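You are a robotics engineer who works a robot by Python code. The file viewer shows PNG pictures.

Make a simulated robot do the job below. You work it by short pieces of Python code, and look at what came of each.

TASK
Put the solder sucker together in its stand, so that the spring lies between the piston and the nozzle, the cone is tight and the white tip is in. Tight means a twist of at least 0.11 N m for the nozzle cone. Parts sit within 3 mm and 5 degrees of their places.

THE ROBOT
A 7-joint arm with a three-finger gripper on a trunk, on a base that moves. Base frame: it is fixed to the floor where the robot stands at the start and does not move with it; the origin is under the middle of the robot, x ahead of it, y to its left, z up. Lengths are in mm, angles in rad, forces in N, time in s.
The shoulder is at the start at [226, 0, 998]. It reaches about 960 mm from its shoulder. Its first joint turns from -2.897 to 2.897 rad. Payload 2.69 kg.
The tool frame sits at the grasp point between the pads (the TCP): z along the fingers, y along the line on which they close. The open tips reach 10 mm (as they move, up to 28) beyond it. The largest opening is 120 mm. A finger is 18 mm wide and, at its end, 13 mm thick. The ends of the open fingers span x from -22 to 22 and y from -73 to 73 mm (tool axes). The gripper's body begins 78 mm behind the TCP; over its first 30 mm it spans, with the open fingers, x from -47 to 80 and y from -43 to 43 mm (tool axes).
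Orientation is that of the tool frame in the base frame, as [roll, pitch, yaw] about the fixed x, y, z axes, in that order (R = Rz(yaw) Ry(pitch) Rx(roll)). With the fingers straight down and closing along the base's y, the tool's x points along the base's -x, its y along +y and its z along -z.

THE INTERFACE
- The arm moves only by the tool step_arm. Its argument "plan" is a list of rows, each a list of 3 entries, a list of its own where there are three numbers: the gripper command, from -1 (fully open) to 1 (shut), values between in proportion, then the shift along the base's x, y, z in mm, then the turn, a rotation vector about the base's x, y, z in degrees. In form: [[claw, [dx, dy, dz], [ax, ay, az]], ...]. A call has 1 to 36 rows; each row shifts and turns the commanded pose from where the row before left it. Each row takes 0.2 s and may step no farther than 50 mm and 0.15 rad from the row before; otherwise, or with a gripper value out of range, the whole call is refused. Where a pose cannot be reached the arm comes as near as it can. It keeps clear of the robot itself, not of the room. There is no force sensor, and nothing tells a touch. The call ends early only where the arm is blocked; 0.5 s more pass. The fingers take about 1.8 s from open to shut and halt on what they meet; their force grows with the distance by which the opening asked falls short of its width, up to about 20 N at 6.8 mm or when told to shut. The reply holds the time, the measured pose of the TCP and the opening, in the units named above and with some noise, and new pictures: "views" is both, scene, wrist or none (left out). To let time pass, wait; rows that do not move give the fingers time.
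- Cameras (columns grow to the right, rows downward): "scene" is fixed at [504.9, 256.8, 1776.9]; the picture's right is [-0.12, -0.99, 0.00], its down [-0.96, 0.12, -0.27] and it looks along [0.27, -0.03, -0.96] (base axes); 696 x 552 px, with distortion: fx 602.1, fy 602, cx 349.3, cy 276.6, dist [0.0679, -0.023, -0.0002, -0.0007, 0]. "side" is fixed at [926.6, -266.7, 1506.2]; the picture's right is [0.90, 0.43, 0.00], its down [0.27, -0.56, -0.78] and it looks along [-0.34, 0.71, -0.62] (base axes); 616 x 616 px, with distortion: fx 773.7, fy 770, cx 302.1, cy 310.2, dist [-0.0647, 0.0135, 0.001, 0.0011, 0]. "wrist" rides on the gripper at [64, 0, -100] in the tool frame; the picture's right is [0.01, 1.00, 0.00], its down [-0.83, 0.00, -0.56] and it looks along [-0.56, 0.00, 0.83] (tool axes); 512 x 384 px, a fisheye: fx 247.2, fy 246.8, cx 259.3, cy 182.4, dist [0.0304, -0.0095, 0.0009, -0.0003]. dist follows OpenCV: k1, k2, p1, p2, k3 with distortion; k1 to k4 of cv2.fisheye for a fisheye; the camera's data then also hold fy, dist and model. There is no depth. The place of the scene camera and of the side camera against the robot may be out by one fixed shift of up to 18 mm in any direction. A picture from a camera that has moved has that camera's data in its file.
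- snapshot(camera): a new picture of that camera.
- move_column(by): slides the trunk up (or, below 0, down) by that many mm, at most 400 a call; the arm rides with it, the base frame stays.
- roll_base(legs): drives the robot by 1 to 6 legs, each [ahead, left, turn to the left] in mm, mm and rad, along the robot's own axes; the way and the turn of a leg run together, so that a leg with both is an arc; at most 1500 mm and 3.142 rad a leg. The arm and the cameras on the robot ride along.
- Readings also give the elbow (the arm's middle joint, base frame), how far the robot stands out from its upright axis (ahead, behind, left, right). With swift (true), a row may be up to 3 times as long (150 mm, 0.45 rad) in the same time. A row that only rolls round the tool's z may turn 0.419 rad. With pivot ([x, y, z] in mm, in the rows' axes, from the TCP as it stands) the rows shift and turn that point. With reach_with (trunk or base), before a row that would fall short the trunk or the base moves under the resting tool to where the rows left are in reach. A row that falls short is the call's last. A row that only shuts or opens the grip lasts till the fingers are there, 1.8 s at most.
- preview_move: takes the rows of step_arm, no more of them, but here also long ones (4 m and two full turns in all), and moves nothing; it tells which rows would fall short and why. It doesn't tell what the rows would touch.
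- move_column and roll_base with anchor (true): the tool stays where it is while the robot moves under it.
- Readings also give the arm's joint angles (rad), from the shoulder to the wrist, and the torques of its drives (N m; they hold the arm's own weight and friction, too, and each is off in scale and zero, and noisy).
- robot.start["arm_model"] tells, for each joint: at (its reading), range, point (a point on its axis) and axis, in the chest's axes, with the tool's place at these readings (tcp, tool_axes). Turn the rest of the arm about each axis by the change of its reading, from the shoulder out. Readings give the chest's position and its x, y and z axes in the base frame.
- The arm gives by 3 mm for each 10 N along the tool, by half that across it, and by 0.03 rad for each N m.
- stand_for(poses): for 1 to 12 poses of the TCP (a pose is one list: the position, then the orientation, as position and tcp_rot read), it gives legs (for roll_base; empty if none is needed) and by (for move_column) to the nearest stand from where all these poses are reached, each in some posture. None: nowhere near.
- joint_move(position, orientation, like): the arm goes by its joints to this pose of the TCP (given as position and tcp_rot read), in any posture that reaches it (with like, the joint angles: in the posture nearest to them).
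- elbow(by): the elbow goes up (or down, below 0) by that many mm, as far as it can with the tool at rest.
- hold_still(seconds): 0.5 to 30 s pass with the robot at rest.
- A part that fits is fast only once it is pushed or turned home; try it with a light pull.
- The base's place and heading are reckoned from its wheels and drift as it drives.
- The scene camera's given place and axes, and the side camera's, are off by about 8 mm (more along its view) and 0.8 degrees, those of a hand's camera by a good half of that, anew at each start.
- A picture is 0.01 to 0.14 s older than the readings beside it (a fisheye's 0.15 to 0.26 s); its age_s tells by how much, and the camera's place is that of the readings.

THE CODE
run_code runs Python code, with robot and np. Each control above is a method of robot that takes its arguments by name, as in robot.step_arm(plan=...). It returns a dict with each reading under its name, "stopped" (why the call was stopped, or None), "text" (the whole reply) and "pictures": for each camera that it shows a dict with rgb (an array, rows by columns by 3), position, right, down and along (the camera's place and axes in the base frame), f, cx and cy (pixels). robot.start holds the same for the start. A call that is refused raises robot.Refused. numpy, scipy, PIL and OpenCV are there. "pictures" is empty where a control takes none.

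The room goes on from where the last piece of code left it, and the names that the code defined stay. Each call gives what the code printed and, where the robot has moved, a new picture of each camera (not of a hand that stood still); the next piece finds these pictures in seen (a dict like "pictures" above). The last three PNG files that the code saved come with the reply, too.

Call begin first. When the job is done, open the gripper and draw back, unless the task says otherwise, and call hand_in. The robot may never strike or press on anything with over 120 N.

Request:
begin()

```text
The code runs in /workdir/runs/start0.
clock: 0.0
position: [396.8, 302.2, 1117.1]
tcp_rot: [3.138, 0.002, 3.14]
opening: 120.2
joint angles: [0.037, 2.039, -0.899, 1.831, -0.88, 2.002, -1.025]
joint torques: [-0.58, 12.99, 6.85, -4.88, 0.03, -0.04, -0.07]
elbow: [541.1, 17.1, 1179.9]
trunk travel left (down, up): [-575.0, 38.0]
robot x, y, heading: [0.0, 1.2, -0.006]
stands out: [614.0, 306.0, 383.0, 306.0]
chest position: [125.9, 1.1, 997.7]
chest axes: [[1.0, 0.0, 0.0], [0.0, 1.0, 0.0], [0.0, 0.0, 1.0]]
at 0 s; pictures: scene, wrist, side
```

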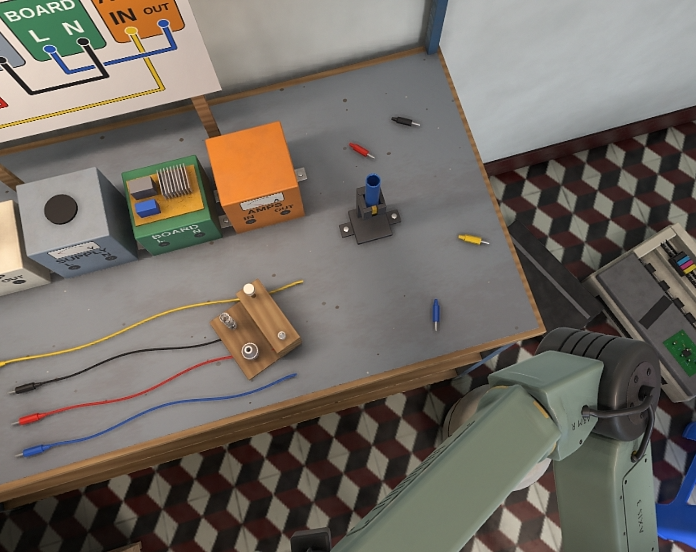

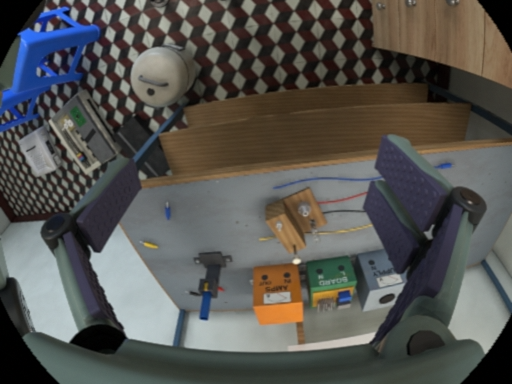

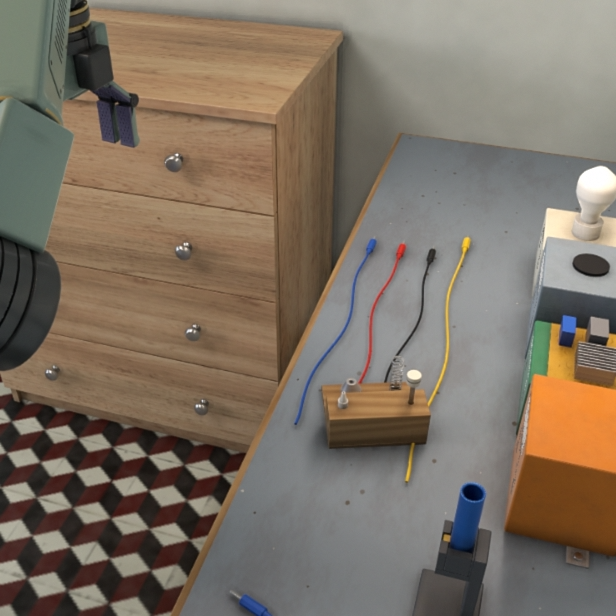

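```python
import cv2, json
from PIL import Image
s=robot.start
for k,v in s.items():
    if k not in('pictures',): print(k, v)
for k,p in s['pictures'].items():
    print(k,{a:(b if a!='rgb' else b.shape) for a,b in p.items()})
def crop(img,x0,y0,x1,y1,sc,name):
    c=img[y0:y1,x0:x1]
    c=cv2.resize(c,None,fx=sc,fy=sc,interpolation=cv2.INTER_CUBIC)
    Image.fromarray(c).save(name)
crop(s['pictures']['scene']['rgb'],190,150,430,390,4,'a.png')
crop(s['pictures']['side']['rgb'],300,330,530,616,4,'b.png')
crop(s['pictures']['wrist']['rgb'],180,170,340,330,6,'c.png')
```

```text
stopped None
text clock: 0.0
position: [396.8, 302.2, 1117.1]
tcp_rot: [3.138, 0.002, 3.14]
opening: 120.2
joint angles: [0.037, 2.039, -0.899, 1.831, -0.88, 2.002, -1.025]
joint torques: [-0.58, 12.99, 6.85, -4.88, 0.03, -0.04, -0.07]
elbow: [541.1, 17.1, 1179.9]
trunk travel left (down, up): [-575.0, 38.0]
robot x, y, heading: [0.0, 1.2, -0.006]
stands out: [614.0, 306.0, 383.0, 306.0]
chest position: [125.9, 1.1, 997.7]
chest axes: [[1.0, 0.0, 0.0], [0.0, 1.0, 0.0], [0.0, 0.0, 1.0]]
clock 0.0
position [396.8, 302.2, 1117.1]
tcp_rot [3.138, 0.002, 3.14]
opening 120.2
joint angles [0.037, 2.039, -0.899, 1.831, -0.88, 2.002, -1.025]
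joint torques [-0.58, 12.99, 6.85, -4.88, 0.03, -0.04, -0.07]
elbow [541.1, 17.1, 1179.9]
trunk travel left (down, up) [-575.0, 38.0]
robot x, y, heading [0.0, 1.2, -0.006]
stands out [614.0, 306.0, 383.0, 306.0]
chest position [125.9, 1.1, 997.7]
chest axes [[1.0, 0.0, 0.0], [0.0, 1.0, 0.0], [0.0, 0.0, 1.0]]
arm_model {'at': [0.037, 2.03942, -0.89937, 1.83068, -0.88, 2.00207, -1.02416], 'range': [[-2.86234, 2.86234], [-1.15192, 2.16421], [-2.56563, 2.56563], [0.03491, 2.56563], [-2.86234, 2.86234], [-2.00713, 2.00713], [-3.00197, 3.00197]], 'point': [[100.0, 0.0, 100.0], [100.0, 0.0, 0.0], [196.3, -3.6, 48.8], [412.1, 16.1, 182.2], [385.8, 111.4, 251.0], [270.1, 301.0, 353.9], [270.1, 301.2, 283.9]], 'axis': [[0.0, 0.0, -1.0], [-0.037, -0.9993, 0.0], [0.8916, -0.033, 0.4516], [-0.3764, -0.6086, 0.6985], [-0.4724, 0.7747, 0.4204], [-0.854, -0.5202, -0.0012], [-0.0003, 0.0028, -1.0]], 'slides': [False, False, False, False, False, False, False], 'tcp': [270.1, 301.7, 118.5], 'tool_axes': [[-1.0, -0.0005, 0.0003], [-0.0005, 1.0, 0.0028], [-0.0003, 0.0028, -1.0]]}
scene {'position': array([ 504.9,  256.8, 1776.9]), 'right': array([-0.1246, -0.9922,  0.    ]), 'down': array([-0.9552,  0.1199, -0.2705]), 'along': array([ 0.2684, -0.0337, -0.9627]), 'f': 602.1, 'cx': 349.3, 'cy': 276.6, 'fy': 602.0, 'dist': array([ 0.0679, -0.023 , -0.0002, -0.0007,  0.    ]), 'model': 'radial', 'age_s': 0.043, 'rgb': (552, 696, 3)}
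wrist {'position': array([ 332.6,  301.8, 1217.1]), 'right': array([-0.0059,  1.    ,  0.0023]), 'down': array([0.8313, 0.0037, 0.5558]), 'along': array([ 0.5558,  0.0051, -0.8314]), 'f': 247.2, 'cx': 259.3, 'cy': 182.4, 'fy': 246.8, 'dist': array([ 0.0304, -0.0095,  0.0009, -0.0003]), 'model': 'fisheye', 'age_s': 0.198, 'rgb': (384, 512, 3)}
side {'position': array([ 926.6, -266.7, 1506.2]), 'right': array([0.9042, 0.4271, 0.    ]), 'down': array([ 0.265 , -0.561 , -0.7842]), 'along': array([-0.335 ,  0.7091, -0.6204]), 'f': 773.7, 'cx': 302.1, 'cy': 310.2, 'fy': 770.0, 'dist': array([-0.0647,  0.0135,  0.001 ,  0.0011,  0.    ]), 'model': 'radial', 'age_s': 0.013, 'rgb': (616, 616, 3)}
at 0 s; pictures: a.png, b.png, c.png
```

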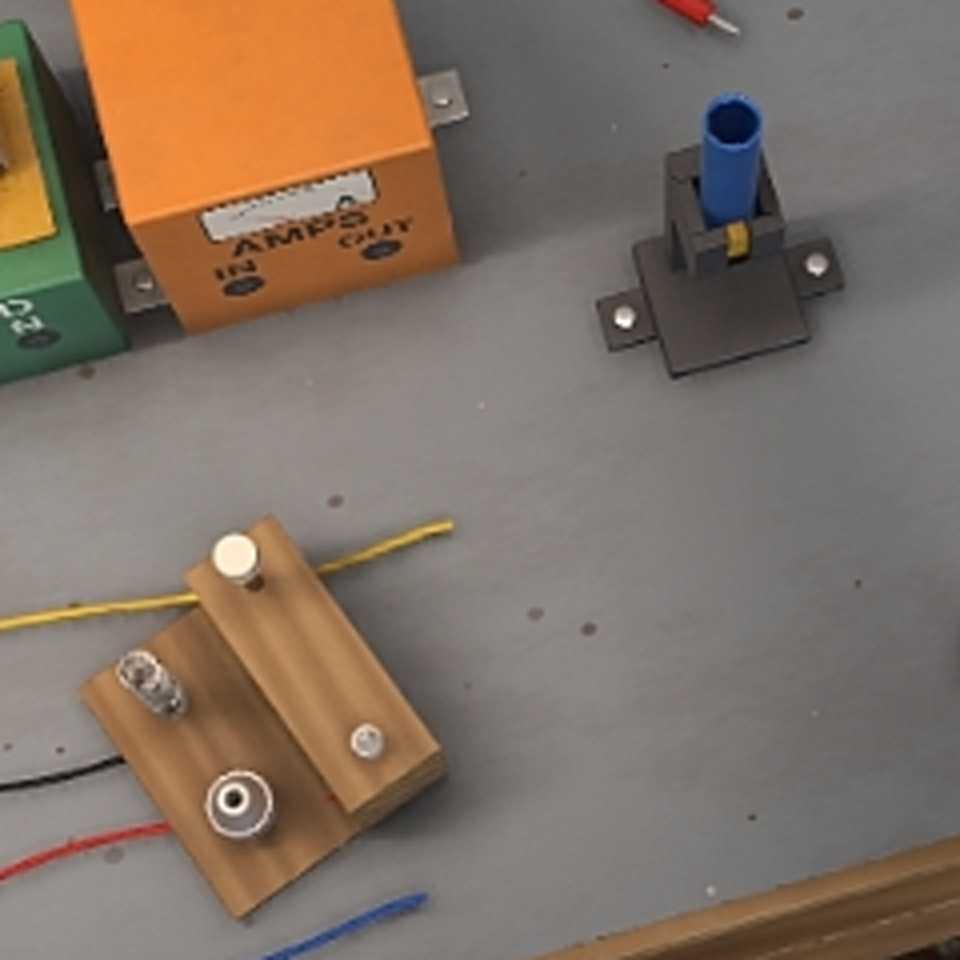

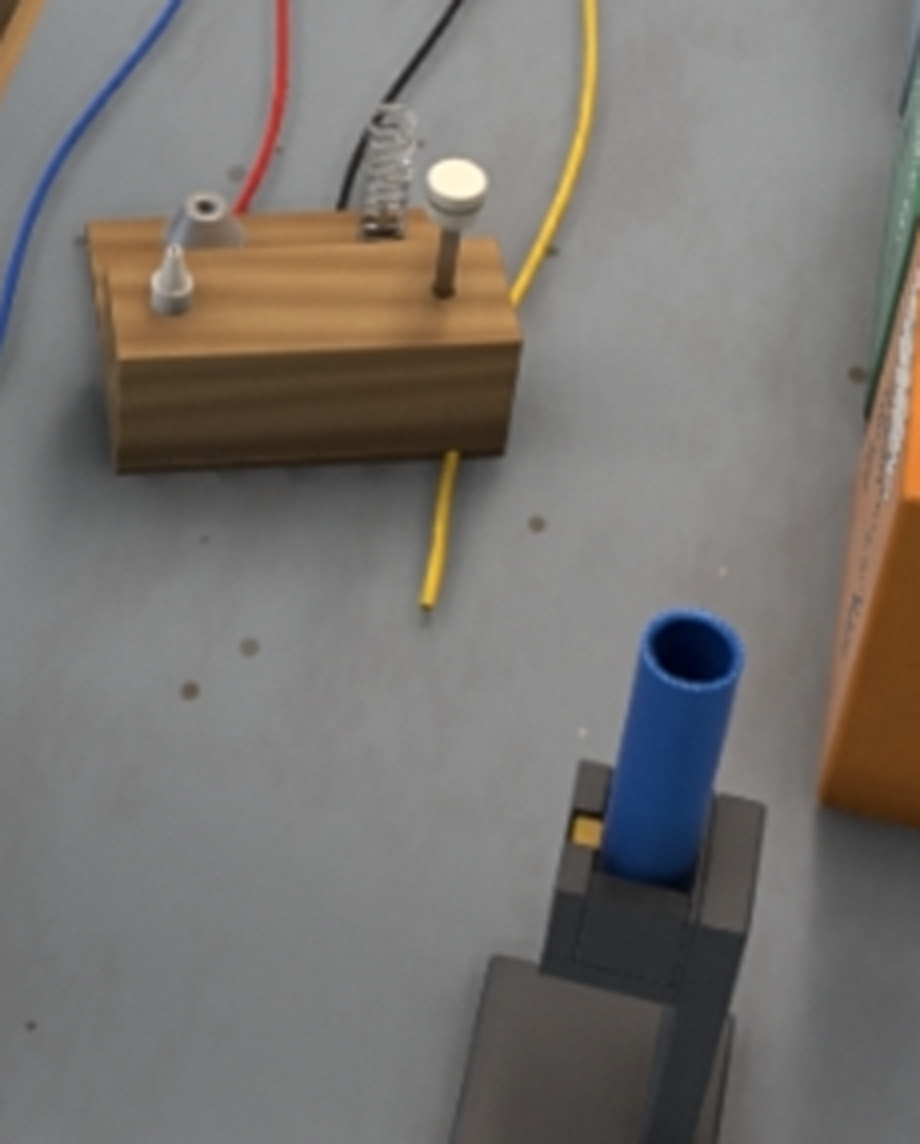

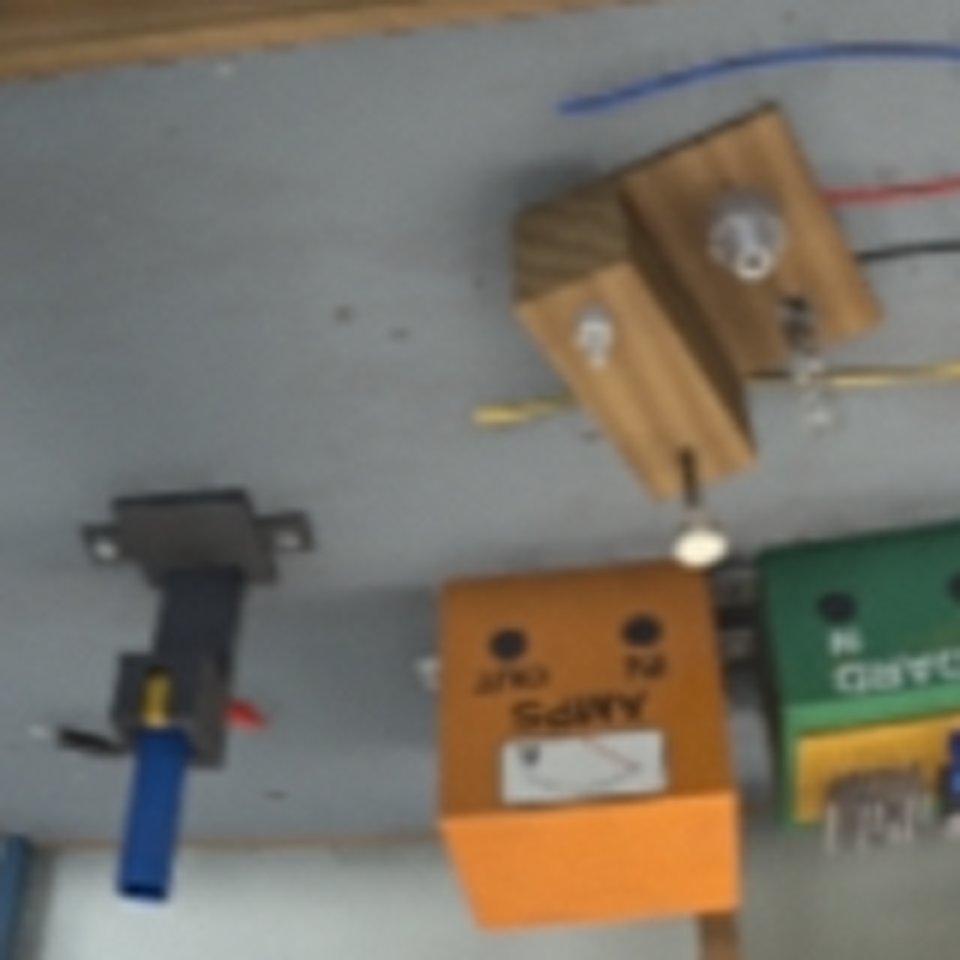

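```python
from scipy.spatial.transform import Rotation as Ro
def K(p): return np.array([[p['f'],0,p['cx']],[0,p['fy'],p['cy']],[0,0,1.]])
def Rc(p): return np.array([p['right'],p['down'],p['along']]).T
def ray(p,uv):
    uv=np.array(uv,float).reshape(1,1,2)
    if p['model']=='fisheye': n=cv2.fisheye.undistortPoints(uv,K(p),np.array(p['dist']).reshape(4,1))[0,0]
    else: n=cv2.undistortPoints(uv,K(p),np.array(p['dist']))[0,0]
    d=Rc(p)@np.array([n[0],n[1],1.]); return np.array(p['position'],float),d/np.linalg.norm(d)
def proj(p,X):
    X=np.array(X,float).reshape(-1,3); c=(X-p['position'])@Rc(p)
    if p['model']=='fisheye':
        r=np.hypot(c[:,0],c[:,1]); th=np.arctan2(r,c[:,2]); k=p['dist']
        td=th*(1+k[0]*th**2+k[1]*th**4+k[2]*th**6+k[3]*th**8)
        uv=np.stack([p['f']*td*c[:,0]/np.maximum(r,1e-9)+p['cx'],p['fy']*td*c[:,1]/np.maximum(r,1e-9)+p['cy']],1)
    else:
        uv=cv2.projectPoints(c.reshape(-1,1,3),np.zeros(3),np.zeros(3),K(p),np.array(p['dist']))[0].reshape(-1,2)
    return uv if len(uv)>1 else uv[0]
def tri(obs):
    A=np.zeros((3,3));b=np.zeros(3);rs=[]
    for p,uv in obs:
        o,d=ray(p,uv);M=np.eye(3)-np.outer(d,d);A+=M;b+=M@o;rs.append((o,d))
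    X=np.linalg.solve(A,b)
    return X.round(1),[round(float(np.linalg.norm(np.cross(X-o,d))),1) for o,d in rs]
def onz(p,uv,z):
    o,d=ray(p,uv);return (o+d*(z-o[2])/d[2]).round(1)
P0=s['pictures']
A=lambda x,y:(190+(x+.5)/4-.5,150+(y+.5)/4-.5)
B=lambda x,y:(300+(x+.5)/4-.5,330+(y+.5)/4-.5)
C=lambda x,y:(180+(x+.5)/6-.5,170+(y+.5)/6-.5)
pts={'barrel':(A(733,122),B(692,648),C(143,893)),'piston':(A(236,555),B(457,178),C(699,546)),'cone':(A(233,798),B(206,206),C(753,262)),'tip':(A(367,738),B(175,247),C(597,360)),'spring':(A(138,668),B(394,116),C(818,415)),'yellowend':(A(452,525),B(427,607),C(475,415)),'rackc':(A(440,748),B(120,358),C(517,305)),'spot':(A(589,629),B(190,691),C(345,314))}
for k,(a,b,c) in pts.items():
    print(k,tri([(P0['scene'],a),(P0['side'],b)]),tri([(P0['scene'],a),(P0['side'],b),(P0['wrist'],c)]))
```

```text
barrel (array([875.3, 178. , 968. ]), [4.2, 4.2]) (array([875.1, 177.3, 969.7]), [4.4, 4.2, 0.8])
piston (array([758.2, 382.9, 887.4]), [5.2, 5.2]) (array([758. , 384. , 885.4]), [5.1, 5.5, 0.9])
cone (array([675.3, 399.8, 828.2]), [4.6, 4.6]) (array([674.6, 401.4, 825.2]), [4.5, 5.1, 1.4])
tip (array([686.3, 342.5, 865.1]), [5.8, 5.8]) (array([685.7, 344. , 862.1]), [5.7, 6.1, 1.3])
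spring (array([724.8, 427.3, 862.9]), [5.3, 5.3]) (array([723.9, 429. , 857. ]), [4.1, 7.4, 3.7])
yellowend (array([785.4, 304.1, 794.5]), [4.8, 4.8]) (array([785.3, 304.3, 793.3]), [4.5, 5.1, 0.7])
rackc (array([682.2, 316. , 841.7]), [4.5, 4.5]) (array([681.6, 317.4, 838.9]), [4.6, 4.8, 1.3])
spot (array([733.9, 251.7, 789. ]), [4.0, 4.0]) (array([733.7, 252.3, 787.4]), [3.9, 4.2, 0.7])
at 0 s; pictures: none, as the robot has not moved
```

```python
sc,sd,wr=P0['scene'],P0['side'],P0['wrist']
print('orange top front-left',tri([(sc,A(135,226)),(sd,(533,375)),(wr,C(740,905))]))
print('table edge',onz(sc,(546,334),790),onz(sc,(0,487),790),onz(sc,(441,48),790))
print('poster corner',tri([(sc,(220,90)),(wr,(289,347))]))
print('bin',tri([(sc,(490,435)),(wr,(158,76))]))
r=robot.stand_for(poses=[[875,178,1060,3.1416,0,3.1416],[875,178,970,3.1416,0,3.1416],[675,400,820,3.1416,0,3.1416],[758,383,960,3.1416,0,3.1416]])
print(r['text'])
r=robot.preview_move(plan=[[-1,[280,80,-130],[0,0,0]],[-1,[0,0,80],[0,0,0]],[-1,[200,-205,0],[0,0,0]],[-1,[0,0,-90],[0,0,0]]])
print(r['text'])
im=cv2.resize(wr['rgb'],None,fx=2.5,fy=2.5,interpolation=cv2.INTER_CUBIC);Image.fromarray(im).save('a.png')
```

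```text
orange top front-left (array([883.7, 398.7, 948.3]), [16.3, 17.8, 21.6])
table edge [642.2 -87.  790. ] [517.4 788.2 790. ] [1202.4   -5.   790. ]
poster corner (array([1034.5,  385.9,  984.7]), [2.5, 2.5])
bin (array([480.7, -98.4, 233.2]), [12.0, 12.0])
legs: [[150.0, 225.0, 0.0]]
by: 0.0
would fall short: row 3 (row 3: joint 6 at its end (1 is at the shoulder); short by 35.0 mm and 0.0 rad; another posture of the arm reaches the last pose; with reach_with the robot looks for a place from which the rows are in reach)
at 0 s; pictures: scene, wrist, side, a.png
```

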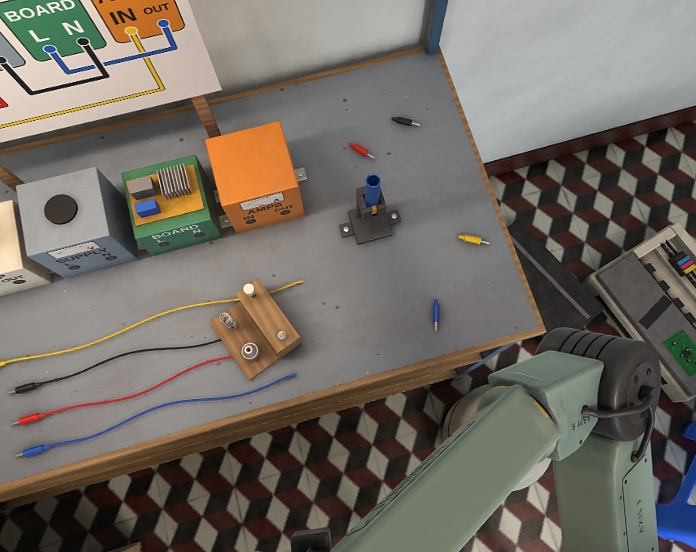

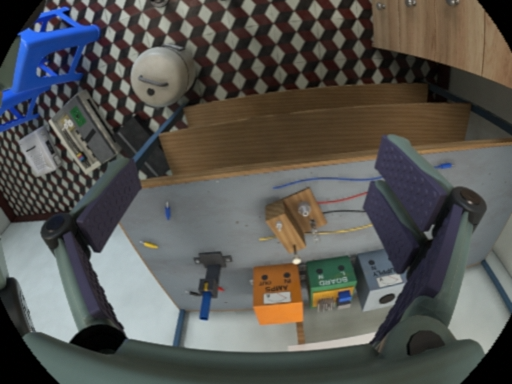

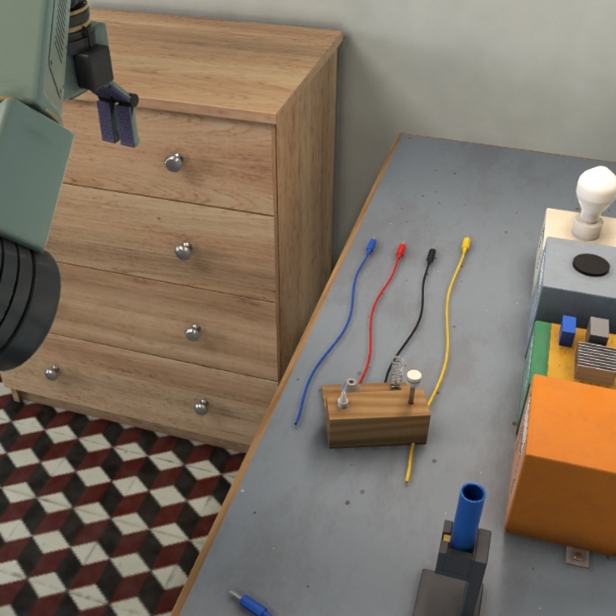

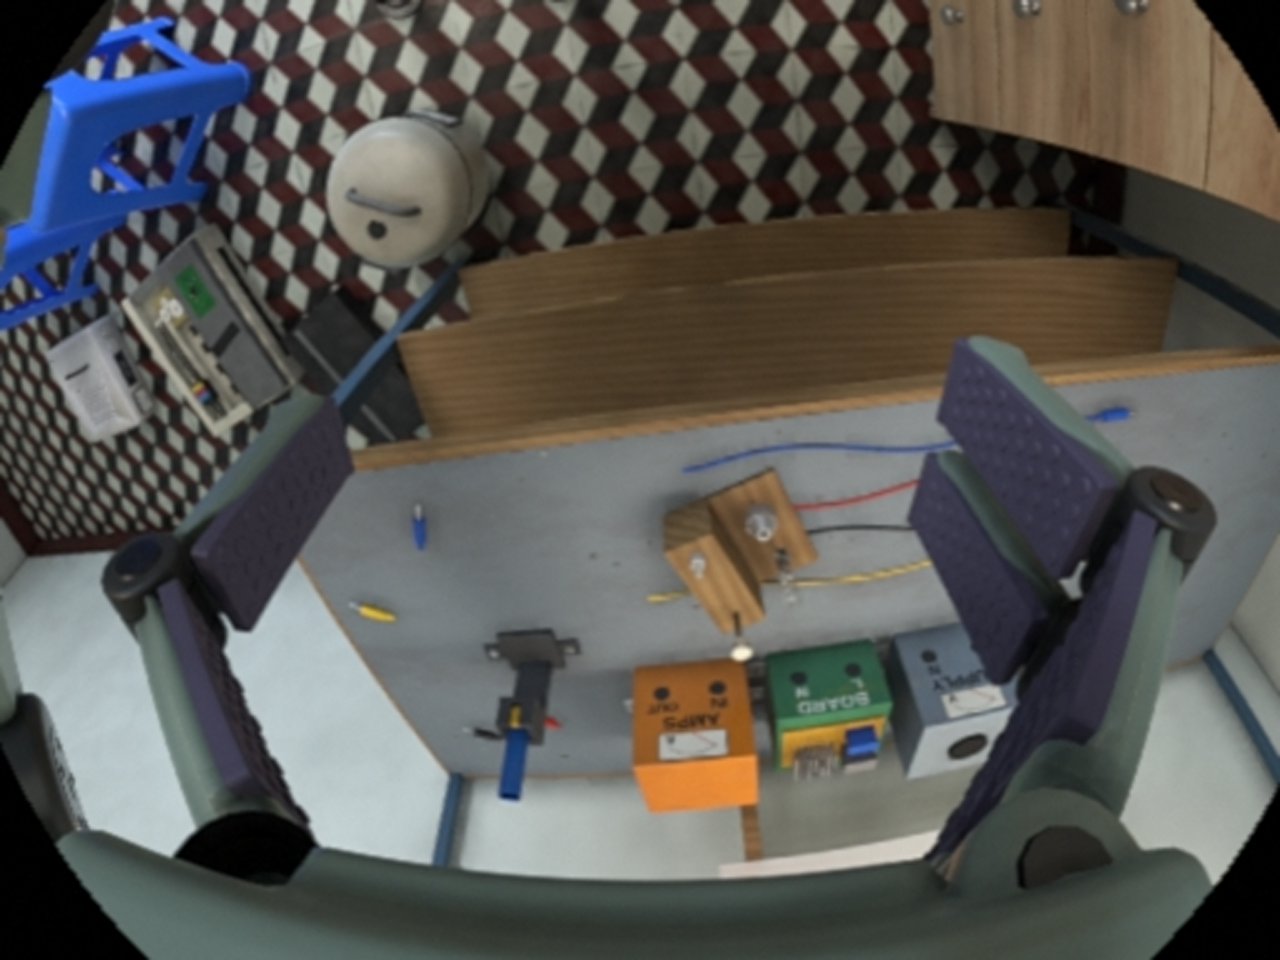

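```python
import pickle
LOG=[]
cur={'r':s,'g':-1.0}
def pose(r=None):
    r=r or cur['r']; return np.array(r['position'],float),Ro.from_euler('xyz',r['tcp_rot'])
def show(r):
    print('t',r['clock'],'pos',r['position'],'rot',r['tcp_rot'],'open',r['opening'],'stopped',r['stopped']); print('  q',r['joint angles'],'tq',r['joint torques'],'elbow',r['elbow'])
def step(plan,views='none',**k):
    r=robot.step_arm(plan=plan,views=views,**k); cur['r']=r; cur['g']=plan[-1][0]; return r
r=step([[-1,[0,0,0],[0,7,0]]]*4,views='wrist'); print(r['text'])
Image.fromarray(cv2.resize(r['pictures']['wrist']['rgb'],None,fx=2.5,fy=2.5,interpolation=cv2.INTER_CUBIC)).save('a.png')
wb=r['pictures']['wrist']
```

```text
clock: 1.1
position: [397.2, 301.8, 1117.0]
tcp_rot: [3.14, -0.488, -3.141]
opening: 120.2
joint angles: [0.052, 1.85, -0.92, 1.712, -0.639, 1.932, -1.031]
joint torques: [-1.15, 17.01, 7.74, -3.05, 0.78, -0.57, -0.14]
elbow: [568.4, 11.6, 1117.0]
joints allow a turn about the tool's z of: [4.363, -2.094]
trunk travel left (down, up): [-575.0, 38.0]
robot x, y, heading: [0.0, 1.2, -0.006]
stands out: [634.0, 306.0, 383.0, 306.0]
chest position: [126.1, 1.0, 997.7]
chest axes: [[1.0, 0.0, -0.0003], [0.0, 1.0, 0.0001], [0.0003, -0.0001, 1.0]]
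at 1 s; pictures: scene, wrist, side, a.png
```

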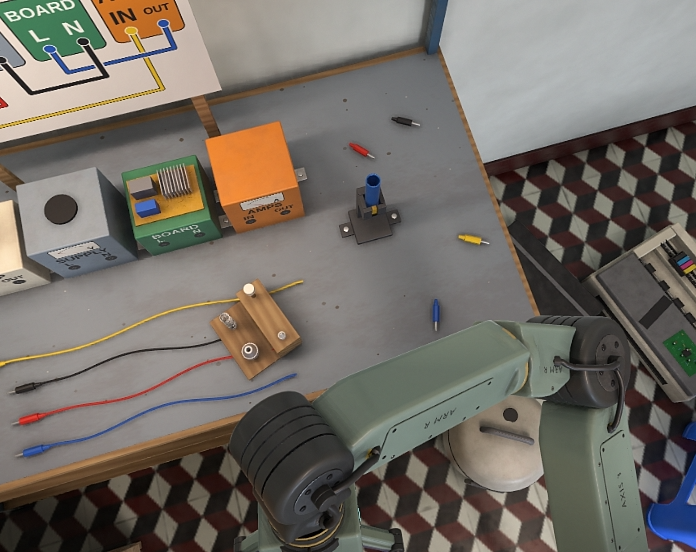

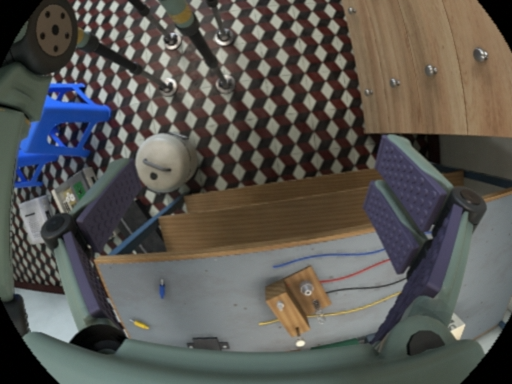

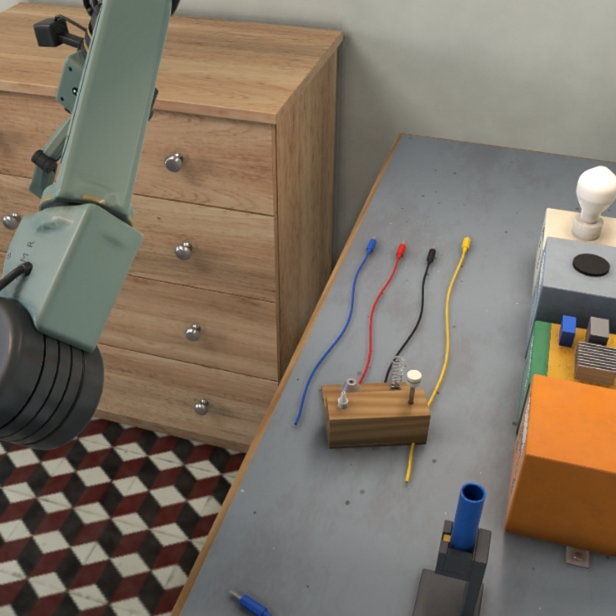

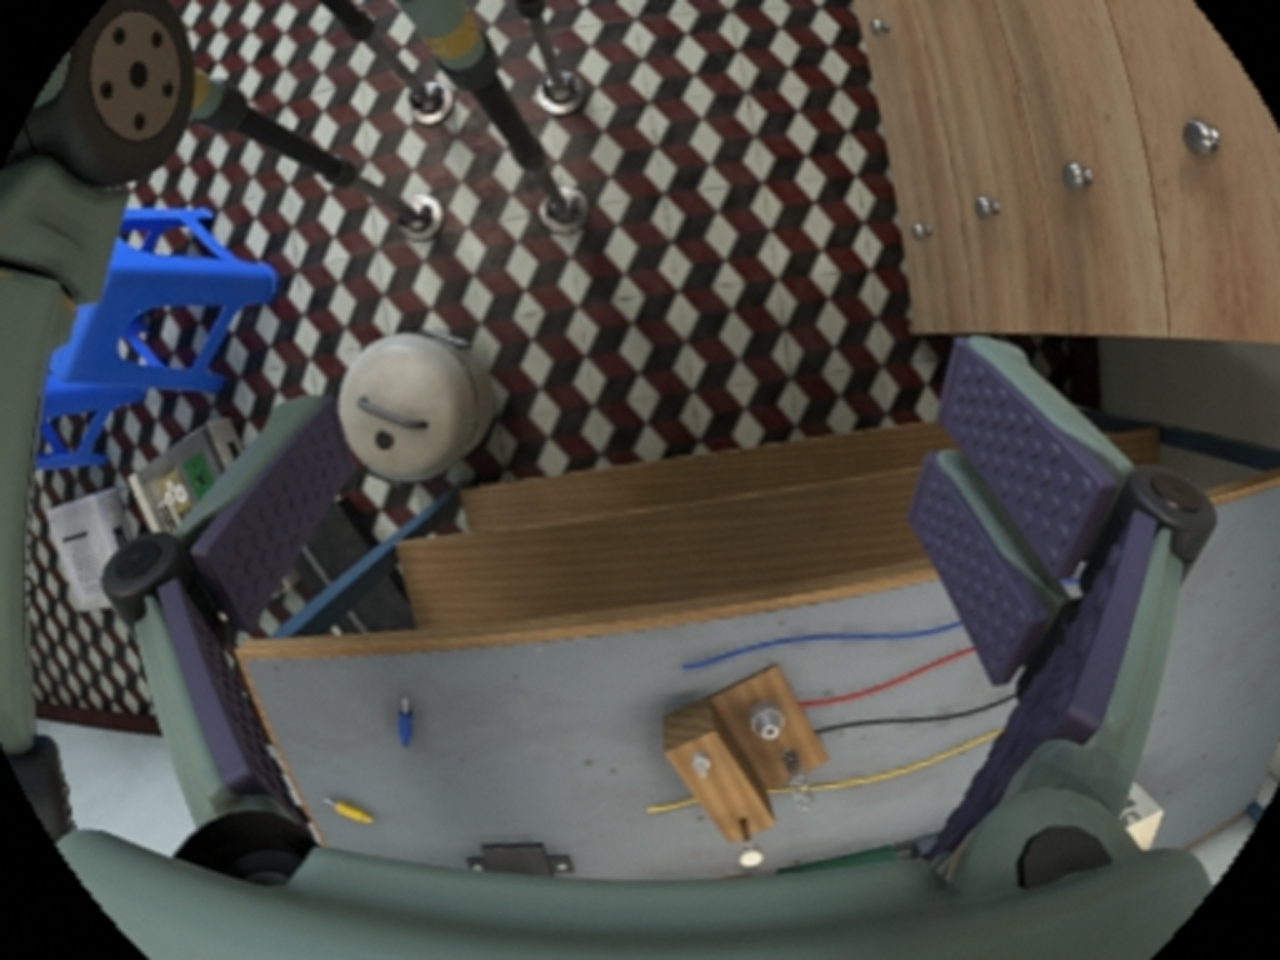

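```python
W=lambda x,y:((x+.5)/2.5-.5,(y+.5)/2.5-.5)
for n,(x,y) in dict(f1=(420,218),f2=(565,211),f3=(430,103),f4=(560,93),dresser=(912,333),dresser2=(860,20),leg=(462,490),potR=(497,400),potTop=(460,345)).items(): print(n,onz(wb,W(x,y),10))
print('pot knob',tri([(wb,W(384,440)),(seen['scene'],(510,415))]))
print('pot edge',onz(wb,W(475,405),250),onz(wb,W(410,335),250))
am=s['arm_model']
AT=np.array(am['at']);PT=np.array(am['point']);AX=np.array(am['axis']);AX/=np.linalg.norm(AX,axis=1)[:,None];RG=np.array(am['range'])
T0=np.array(am['tcp']);R0=np.array(am['tool_axes']).T
def fk(q,chest):
    R=np.eye(3);t=np.zeros(3);ps=[]
    for i in range(7):
        ps.append(R@PT[i]+t+chest)
        Ri=Ro.from_rotvec(AX[i]*(q[i]-AT[i])).as_matrix()
        t=t+R@(PT[i]-Ri@PT[i]);R=R@Ri
    return R@T0+t+chest,R@R0,np.array(ps)
print(fk(r['joint angles'],np.array(r['chest position']))[0])
from scipy.optimize import least_squares
def Rdown(yaw): return Ro.from_euler('z',yaw,degrees=True)*Ro.from_euler('xyz',[np.pi,0,np.pi])
def ik(p,R,chest,q0,w=0.02):
    def f(q):
        t,Rr,_=fk(q,chest)
        return np.r_[(t-p)/10,(Ro.from_matrix(Rr)*R.inv()).as_rotvec()*20,w*(q-q0)]
    o=least_squares(f,np.clip(q0,RG[:,0]+1e-3,RG[:,1]-1e-3),bounds=(RG[:,0],RG[:,1]))
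    return o.x,np.linalg.norm(o.fun[:6])
for base in [(120,150),(150,225),(170,200)]:
  for dz in (0,35):
    chest=np.array([126+base[0],base[1],998.+dz])
    print(base,dz)
    for p in [(875,178,1080),(875,178,970),(675,400,820),(758,383,1000),(758,383,1080)]:
        q,e=ik(np.array(p,float),Rdown(0),chest,np.array([0,2.0,-0.3,1.2,-0.3,1.8,0]))
        print('  ',p,q.round(2),round(e,3),fk(q,chest)[2][3].round())
```

```text
f1 [   9.9 -176.    10. ]
f2 [ 11.7 134.   10. ]
f3 [-261.1 -174.1   10. ]
f4 [-260.4  114.5   10. ]
dresser [246.5 856.8  10. ]
dresser2 [-494.8  782.2   10. ]
leg [582.  -78.6  10. ]
potR [397.3  -0.4  10. ]
potTop [284.2 -78.8  10. ]
pot knob (array([ 501.1, -186.6,  129.2]), [33.4, 33.4])
pot edge [403.1  21.4 250. ] [284.7 -93.3 250. ]
[ 396.46220327  302.39145844 1115.64374856]
(120, 150) 0
   (875, 178, 1080) [ 0.66  1.98 -1.21  1.29 -1.24  2.01 -2.36] 0.0 [ 623.  -24. 1153.]
   (875, 178, 970) [ 0.71  1.73 -1.19  1.53 -1.42  1.95 -2.26] 0.0 [ 636.  -55. 1067.]
   (675, 400, 820) [ 0.41  1.63 -1.45  2.11 -1.45  1.65 -1.43] 0.0 [ 690.   40. 1024.]
   (758, 383, 1000) [ 0.33  1.74 -1.1   1.69 -1.32  2.01 -1.68] 0.0 [ 689.   66. 1075.]
   (758, 383, 1080) [ 0.33  1.96 -1.12  1.52 -1.16  2.01 -1.76] 0.0 [ 665.   75. 1150.]
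(120, 150) 35
   (875, 178, 1080) [ 0.67  1.88 -1.17  1.38 -1.32  2.01 -2.32] 0.0 [ 631.  -36. 1155.]
   (875, 178, 970) [ 0.73  1.7  -1.25  1.58 -1.44  1.89 -2.26] 0.0 [ 632.  -64. 1089.]
   (675, 400, 820) [ 0.41  1.63 -1.54  2.12 -1.5   1.56 -1.43] 0.0 [ 689.   39. 1057.]
   (758, 383, 1000) [ 0.36  1.7  -1.15  1.75 -1.35  1.95 -1.67] 0.0 [ 690.   57. 1095.]
   (758, 383, 1080) [ 0.33  1.86 -1.1   1.6  -1.23  2.01 -1.72] 0.0 [ 678.   70. 1153.]
(150, 225) 0
   (875, 178, 1080) [ 0.88  1.97 -1.16  1.41 -1.2   2.01 -2.44] 0.0 [ 609.   -5. 1152.]
   (875, 178, 970) [ 0.89  1.67 -1.12  1.64 -1.43  2.01 -2.33] 0.0 [ 626.  -32. 1049.]
   (675, 400, 820) [ 0.63  1.59 -1.4   2.32 -1.44  1.68 -1.44] 0.0 [ 687.   41. 1010.]
   (758, 383, 1000) [ 0.55  1.73 -1.04  1.9  -1.22  2.01 -1.67] 0.0 [ 693.   67. 1072.]
   (758, 383, 1080) [ 0.56  1.95 -1.02  1.73 -1.06  2.01 -1.76] 0.0 [ 669.   75. 1148.]
(150, 225) 35
   (875, 178, 1080) [ 0.88  1.87 -1.14  1.5  -1.27  2.01 -2.39] 0.0 [ 616.  -17. 1154.]
   (875, 178, 970) [ 0.92  1.64 -1.19  1.69 -1.44  1.94 -2.33] 0.0 [ 619.  -40. 1073.]
   (675, 400, 820) [ 0.64  1.63 -1.52  2.34 -1.5   1.57 -1.45] 0.0 [ 685.   38. 1054.]
   (758, 383, 1000) [ 0.55  1.64 -1.06  1.96 -1.3   2.01 -1.65] 0.0 [ 698.   65. 1075.]
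   (758, 383, 1080) [ 0.56  1.85 -1.02  1.81 -1.13  2.01 -1.71] 0.0 [ 682.   71. 1150.]
(170, 200) 0
   (875, 178, 1080) [ 0.88  1.97 -1.13  1.5  -1.17  2.01 -2.34] 0.0 [ 629.  -30. 1151.]
   (875, 178, 970) [ 0.88  1.67 -1.11  1.72 -1.39  2.01 -2.24] 0.0 [ 648.  -55. 1048.]
   (675, 400, 820) [ 0.54  1.6  -1.4   2.33 -1.43  1.67 -1.34] 0.0 [ 722.   44. 1014.]
   (758, 383, 1000) [ 0.49  1.73 -1.03  1.92 -1.21  2.01 -1.58] 0.0 [ 722.   62. 1072.]
   (758, 383, 1080) [ 0.5   1.95 -1.01  1.75 -1.05  2.01 -1.66] 0.0 [ 698.   68. 1147.]
(170, 200) 35
   (875, 178, 1080) [ 0.88  1.87 -1.11  1.58 -1.24  2.01 -2.29] 0.0 [ 638.  -41. 1153.]
   (875, 178, 970) [ 0.9   1.62 -1.16  1.77 -1.43  1.96 -2.23] 0.0 [ 644.  -62. 1064.]
   (675, 400, 820) [ 0.55  1.63 -1.52  2.35 -1.5   1.56 -1.35] 0.0 [ 720.   41. 1056.]
   (758, 383, 1000) [ 0.48  1.64 -1.06  1.98 -1.28  2.01 -1.56] 0.0 [ 727.   61. 1074.]
   (758, 383, 1080) [ 0.49  1.85 -1.01  1.83 -1.12  2.01 -1.62] 0.0 [ 711.   65. 1149.]
at 1 s; pictures: none, as the robot has not moved
```

```python
r=step([[-1,[0,0,0],[0,-7,0]]]*4); show(r)
r=robot.roll_base(legs=[[0,220,0],[140,0,0]]); cur['r']=r; print(r['text'])
r=robot.move_column(by=25); cur['r']=r; print(r['text'])
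```

```text
t 2.4 pos [395.8, 300.6, 1115.3] rot [3.136, -0.003, -3.141] open 120.2 stopped None
  q [0.058, 2.058, -0.909, 1.834, -0.867, 1.981, -1.042] tq [-0.45, 13.47, 7.06, -5.23, -0.01, 0.02, -0.13] elbow [536.4, 11.8, 1184.6]
clock: 5.8
position: [532.5, 516.1, 1116.2]
tcp_rot: [3.137, -0.004, -3.137]
opening: 120.2
joint angles: [0.058, 2.058, -0.909, 1.833, -0.866, 1.981, -1.042]
joint torques: [-0.5, 13.03, 6.96, -4.77, 0.02, -0.06, -0.14]
elbow: [674.7, 226.1, 1186.5]
trunk travel left (down, up): [-575.0, 38.0]
robot x, y, heading: [136.2, 209.8, -0.004]
stands out: [612.0, 306.0, 383.0, 306.0]
chest position: [264.0, 213.6, 998.2]
chest axes: [[1.0, 0.0037, -0.0003], [-0.0037, 1.0, 0.0], [0.0003, 0.0, 1.0]]
clock: 6.7
position: [534.3, 516.2, 1141.1]
tcp_rot: [3.137, -0.004, -3.137]
opening: 120.2
joint angles: [0.054, 2.059, -0.906, 1.824, -0.866, 1.986, -1.044]
joint torques: [-0.94, 13.59, 7.35, -5.11, 0.14, 0.05, -0.19]
elbow: [672.9, 227.1, 1206.8]
trunk travel left (down, up): [-600.0, 13.0]
robot x, y, heading: [138.8, 214.4, 0.004]
stands out: [611.0, 306.0, 383.0, 306.0]
chest position: [266.0, 212.8, 1020.0]
chest axes: [[1.0, 0.0038, -0.0001], [-0.0038, 1.0, 0.0], [0.0001, 0.0, 1.0]]
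at 7 s; pictures: scene, wrist, side
```

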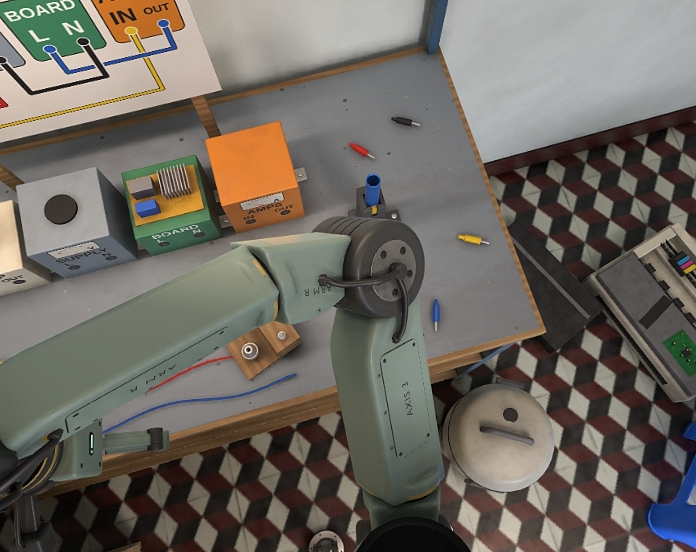

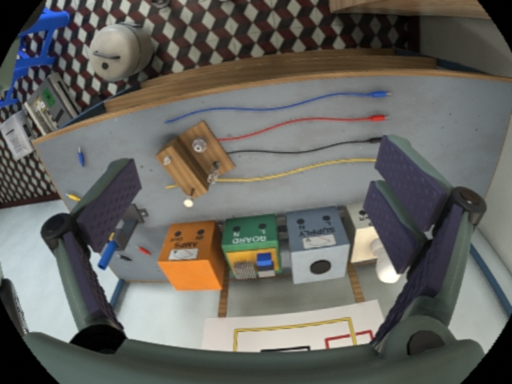

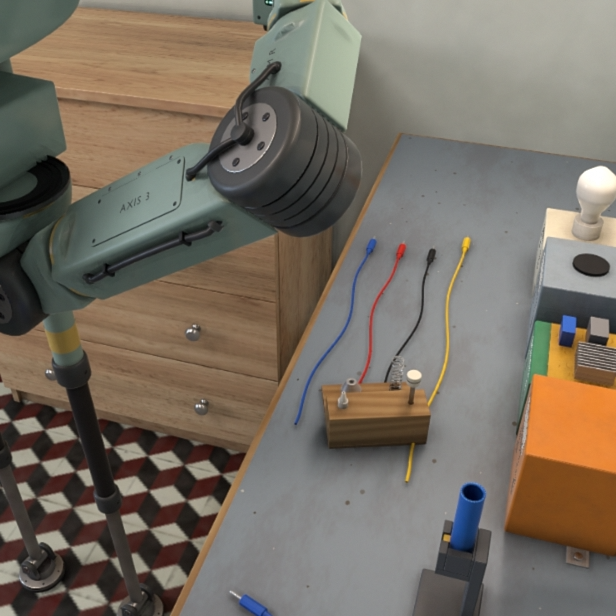

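```python
def rows_for(dp,dr,g,vmax=40.,wmax=7.5,nmin=1):
    dp=np.array(dp,float);dr=np.array(dr,float)
    n=int(max(nmin,np.ceil(np.linalg.norm(dp)/vmax),np.ceil(np.linalg.norm(dr)/wmax)))
    return [[float(g),(dp/n).tolist(),(dr/n).tolist()] for _ in range(n)]
def rel(dp,dr=(0,0,0),g=None,vmax=40.,wmax=7.5,views='none',**k):
    g=cur['g'] if g is None else g
    rows=rows_for(dp,dr,g,vmax,wmax)
    while rows:
        r=step(rows[:36],views=views,**k); rows=rows[36:]
        if r['stopped']: print('STOPPED',r['stopped']); break
    return r
def goto(p,R=None,g=None,vmax=40.,wmax=7.5,**k):
    p0,R0_=pose()
    dr=np.zeros(3) if R is None else np.degrees((R*R0_.inv()).as_rotvec())
    return rel(np.array(p,float)-p0,dr,g,vmax,wmax,**k)
r=goto([680,385,1000],Rdown(0)); show(r)
x=robot.snapshot(camera='wrist'); print(x.keys()); print(x['text'])
ps=[]
for i in range(8):
    h=robot.hold_still(seconds=0.5); ps.append(h['position']+h['tcp_rot']+h['chest position']+h['joint angles'])
ps=np.array(ps); np.set_printoptions(suppress=True,linewidth=200); print(ps)
```

```text
t 8.7 pos [678.8, 383.3, 1000.7] rot [3.137, -0.001, 3.139] open 120.2 stopped None
  q [0.642, 1.84, -1.101, 2.117, -1.086, 1.803, -1.536] tq [-0.88, 14.05, 8.05, -3.56, 0.02, 0.03, -0.06] elbow [658.9, 34.6, 1136.5]
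dict_keys(['stopped', 'text', 'taken', 'pictures'])
taken
[[ 678.9    383.3   1000.8      3.138    0.001    3.139  265.2    214.1   1024.7      0.641    1.841   -1.101    2.117   -1.086    1.803   -1.536]
 [ 678.8    383.3   1000.9      3.138    0.001    3.139  265.2    214.1   1024.7      0.641    1.841   -1.101    2.117   -1.086    1.803   -1.536]
 [ 678.8    383.3   1000.9      3.138    0.001    3.137  265.2    214.1   1024.7      0.641    1.841   -1.101    2.117   -1.086    1.803   -1.536]
 [ 678.8    383.3   1000.9      3.138    0.001    3.137  265.2    214.1   1024.7      0.641    1.841   -1.101    2.117   -1.086    1.803   -1.536]
 [ 678.8    383.3   1000.9      3.138    0.001    3.137  265.2    214.1   1024.7      0.641    1.841   -1.101    2.117   -1.086    1.803   -1.536]
 [ 678.8    383.3   1000.9      3.138    0.001    3.139  265.2    214.1   1024.7      0.641    1.841   -1.101    2.117   -1.086    1.803   -1.536]
 [ 678.8    383.3   1000.9      3.138    0.001    3.137  265.2    214.1   1024.7      0.641    1.841   -1.101    2.117   -1.086    1.803   -1.536]
 [ 678.8    383.3   1000.9      3.138    0.001    3.137  265.2    214.1   1024.7      0.641    1.841   -1.101    2.117   -1.086    1.803   -1.536]]
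at 13 s; pictures: scene, wrist, side
```

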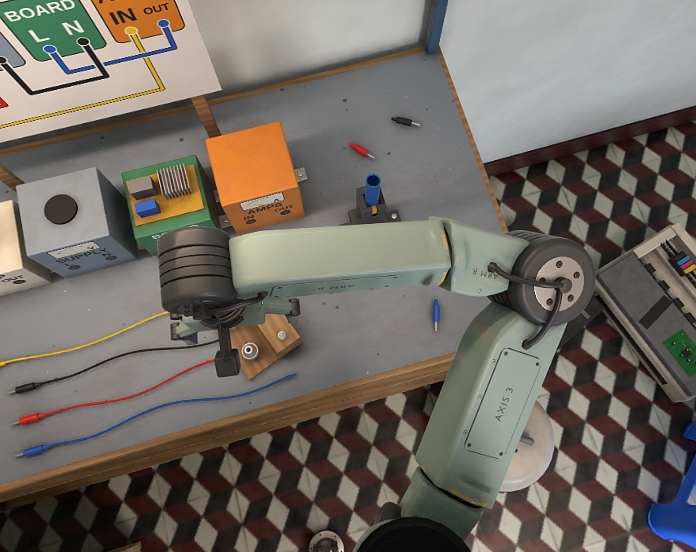

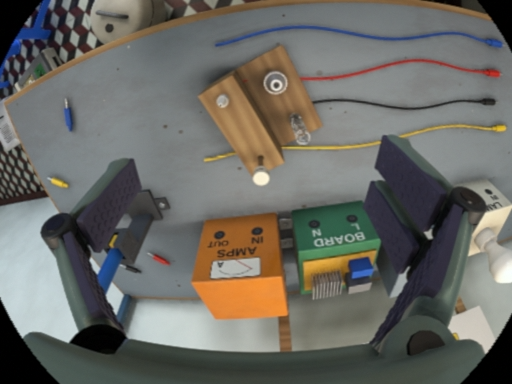

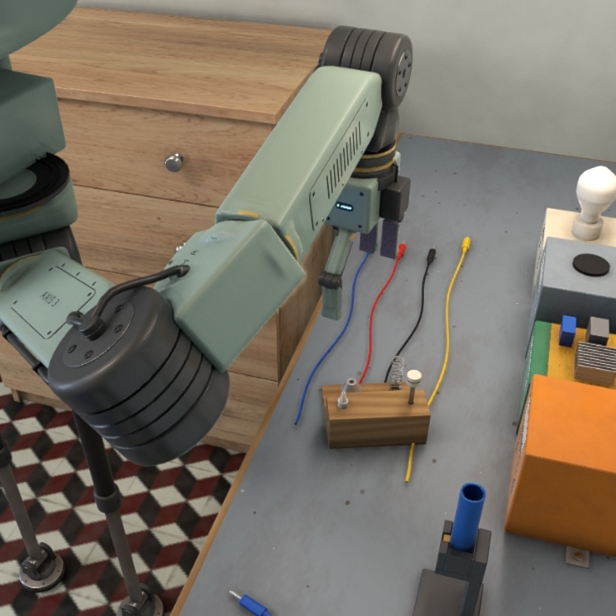

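```python
V={}
def look(name,n=4,others=False):
    h=robot.hold_still(seconds=0.5); cur['r']=h
    ims=[robot.snapshot(camera='wrist')['pictures']['wrist'] for _ in range(n)]
    p=dict(ims[-1]); p['rgb']=np.mean([i['rgb'] for i in ims],0).round().astype(np.uint8)
    for k in('position','right','down','along'): p[k]=np.mean([i[k] for i in ims],0)
    p['tcp']=np.array(h['position']);p['rot']=np.array(h['tcp_rot']);p['opening']=h['opening'];p['q']=h['joint angles']
    if others:
        for c in('scene','side'):
            ims=[robot.snapshot(camera=c)['pictures'][c] for _ in range(n)]
            o=dict(ims[-1]);o['rgb']=np.mean([i['rgb'] for i in ims],0).round().astype(np.uint8);p[c]=o
    V[name]=p; return p
def big(p,name,sc=2.5): Image.fromarray(cv2.resize(p['rgb'],None,fx=sc,fy=sc,interpolation=cv2.INTER_CUBIC)).save(name)
look('r0',others=True)
goto([720,385,935],Rdown(0)); look('r1',others=True); show(cur['r'])
goto([715,385,935],Rdown(45)); look('r2',others=True); show(cur['r'])
goto([715,385,935],Rdown(-50)); look('r3',others=True); show(cur['r'])
big(V['r1'],'a.png');big(V['r2'],'b.png');big(V['r3'],'c.png')
```

```text
t 14.7 pos [719.3, 384.7, 935.1] rot [-3.136, -0.001, -3.134] open 120.2 stopped None
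  q [0.649, 1.827, -1.299, 2.096, -1.213, 1.674, -1.644] tq [-0.25, 14.18, 8.52, -2.86, 0.11, -0.03, -0.12] elbow [657.5, 32.6, 1123.9]
t 16.8 pos [715.4, 386.7, 934.2] rot [-3.141, -0.001, -2.356] open 120.2 stopped None
  q [0.635, 1.778, -1.272, 2.103, -1.239, 1.716, -2.4] tq [-0.41, 14.94, 8.33, -2.89, 0.15, -0.03, -0.06] elbow [669.1, 32.8, 1109.9]
t 20.2 pos [716.3, 385.4, 935.7] rot [3.138, 0.005, 2.264] open 120.2 stopped None
  q [0.674, 1.904, -1.335, 2.107, -1.171, 1.593, -0.782] tq [-0.59, 13.82, 8.24, -3.26, 0.06, -0.06, -0.23] elbow [651.7, 31.3, 1150.5]
at 20 s; pictures: scene, wrist, side, a.png, b.png, c.png
```

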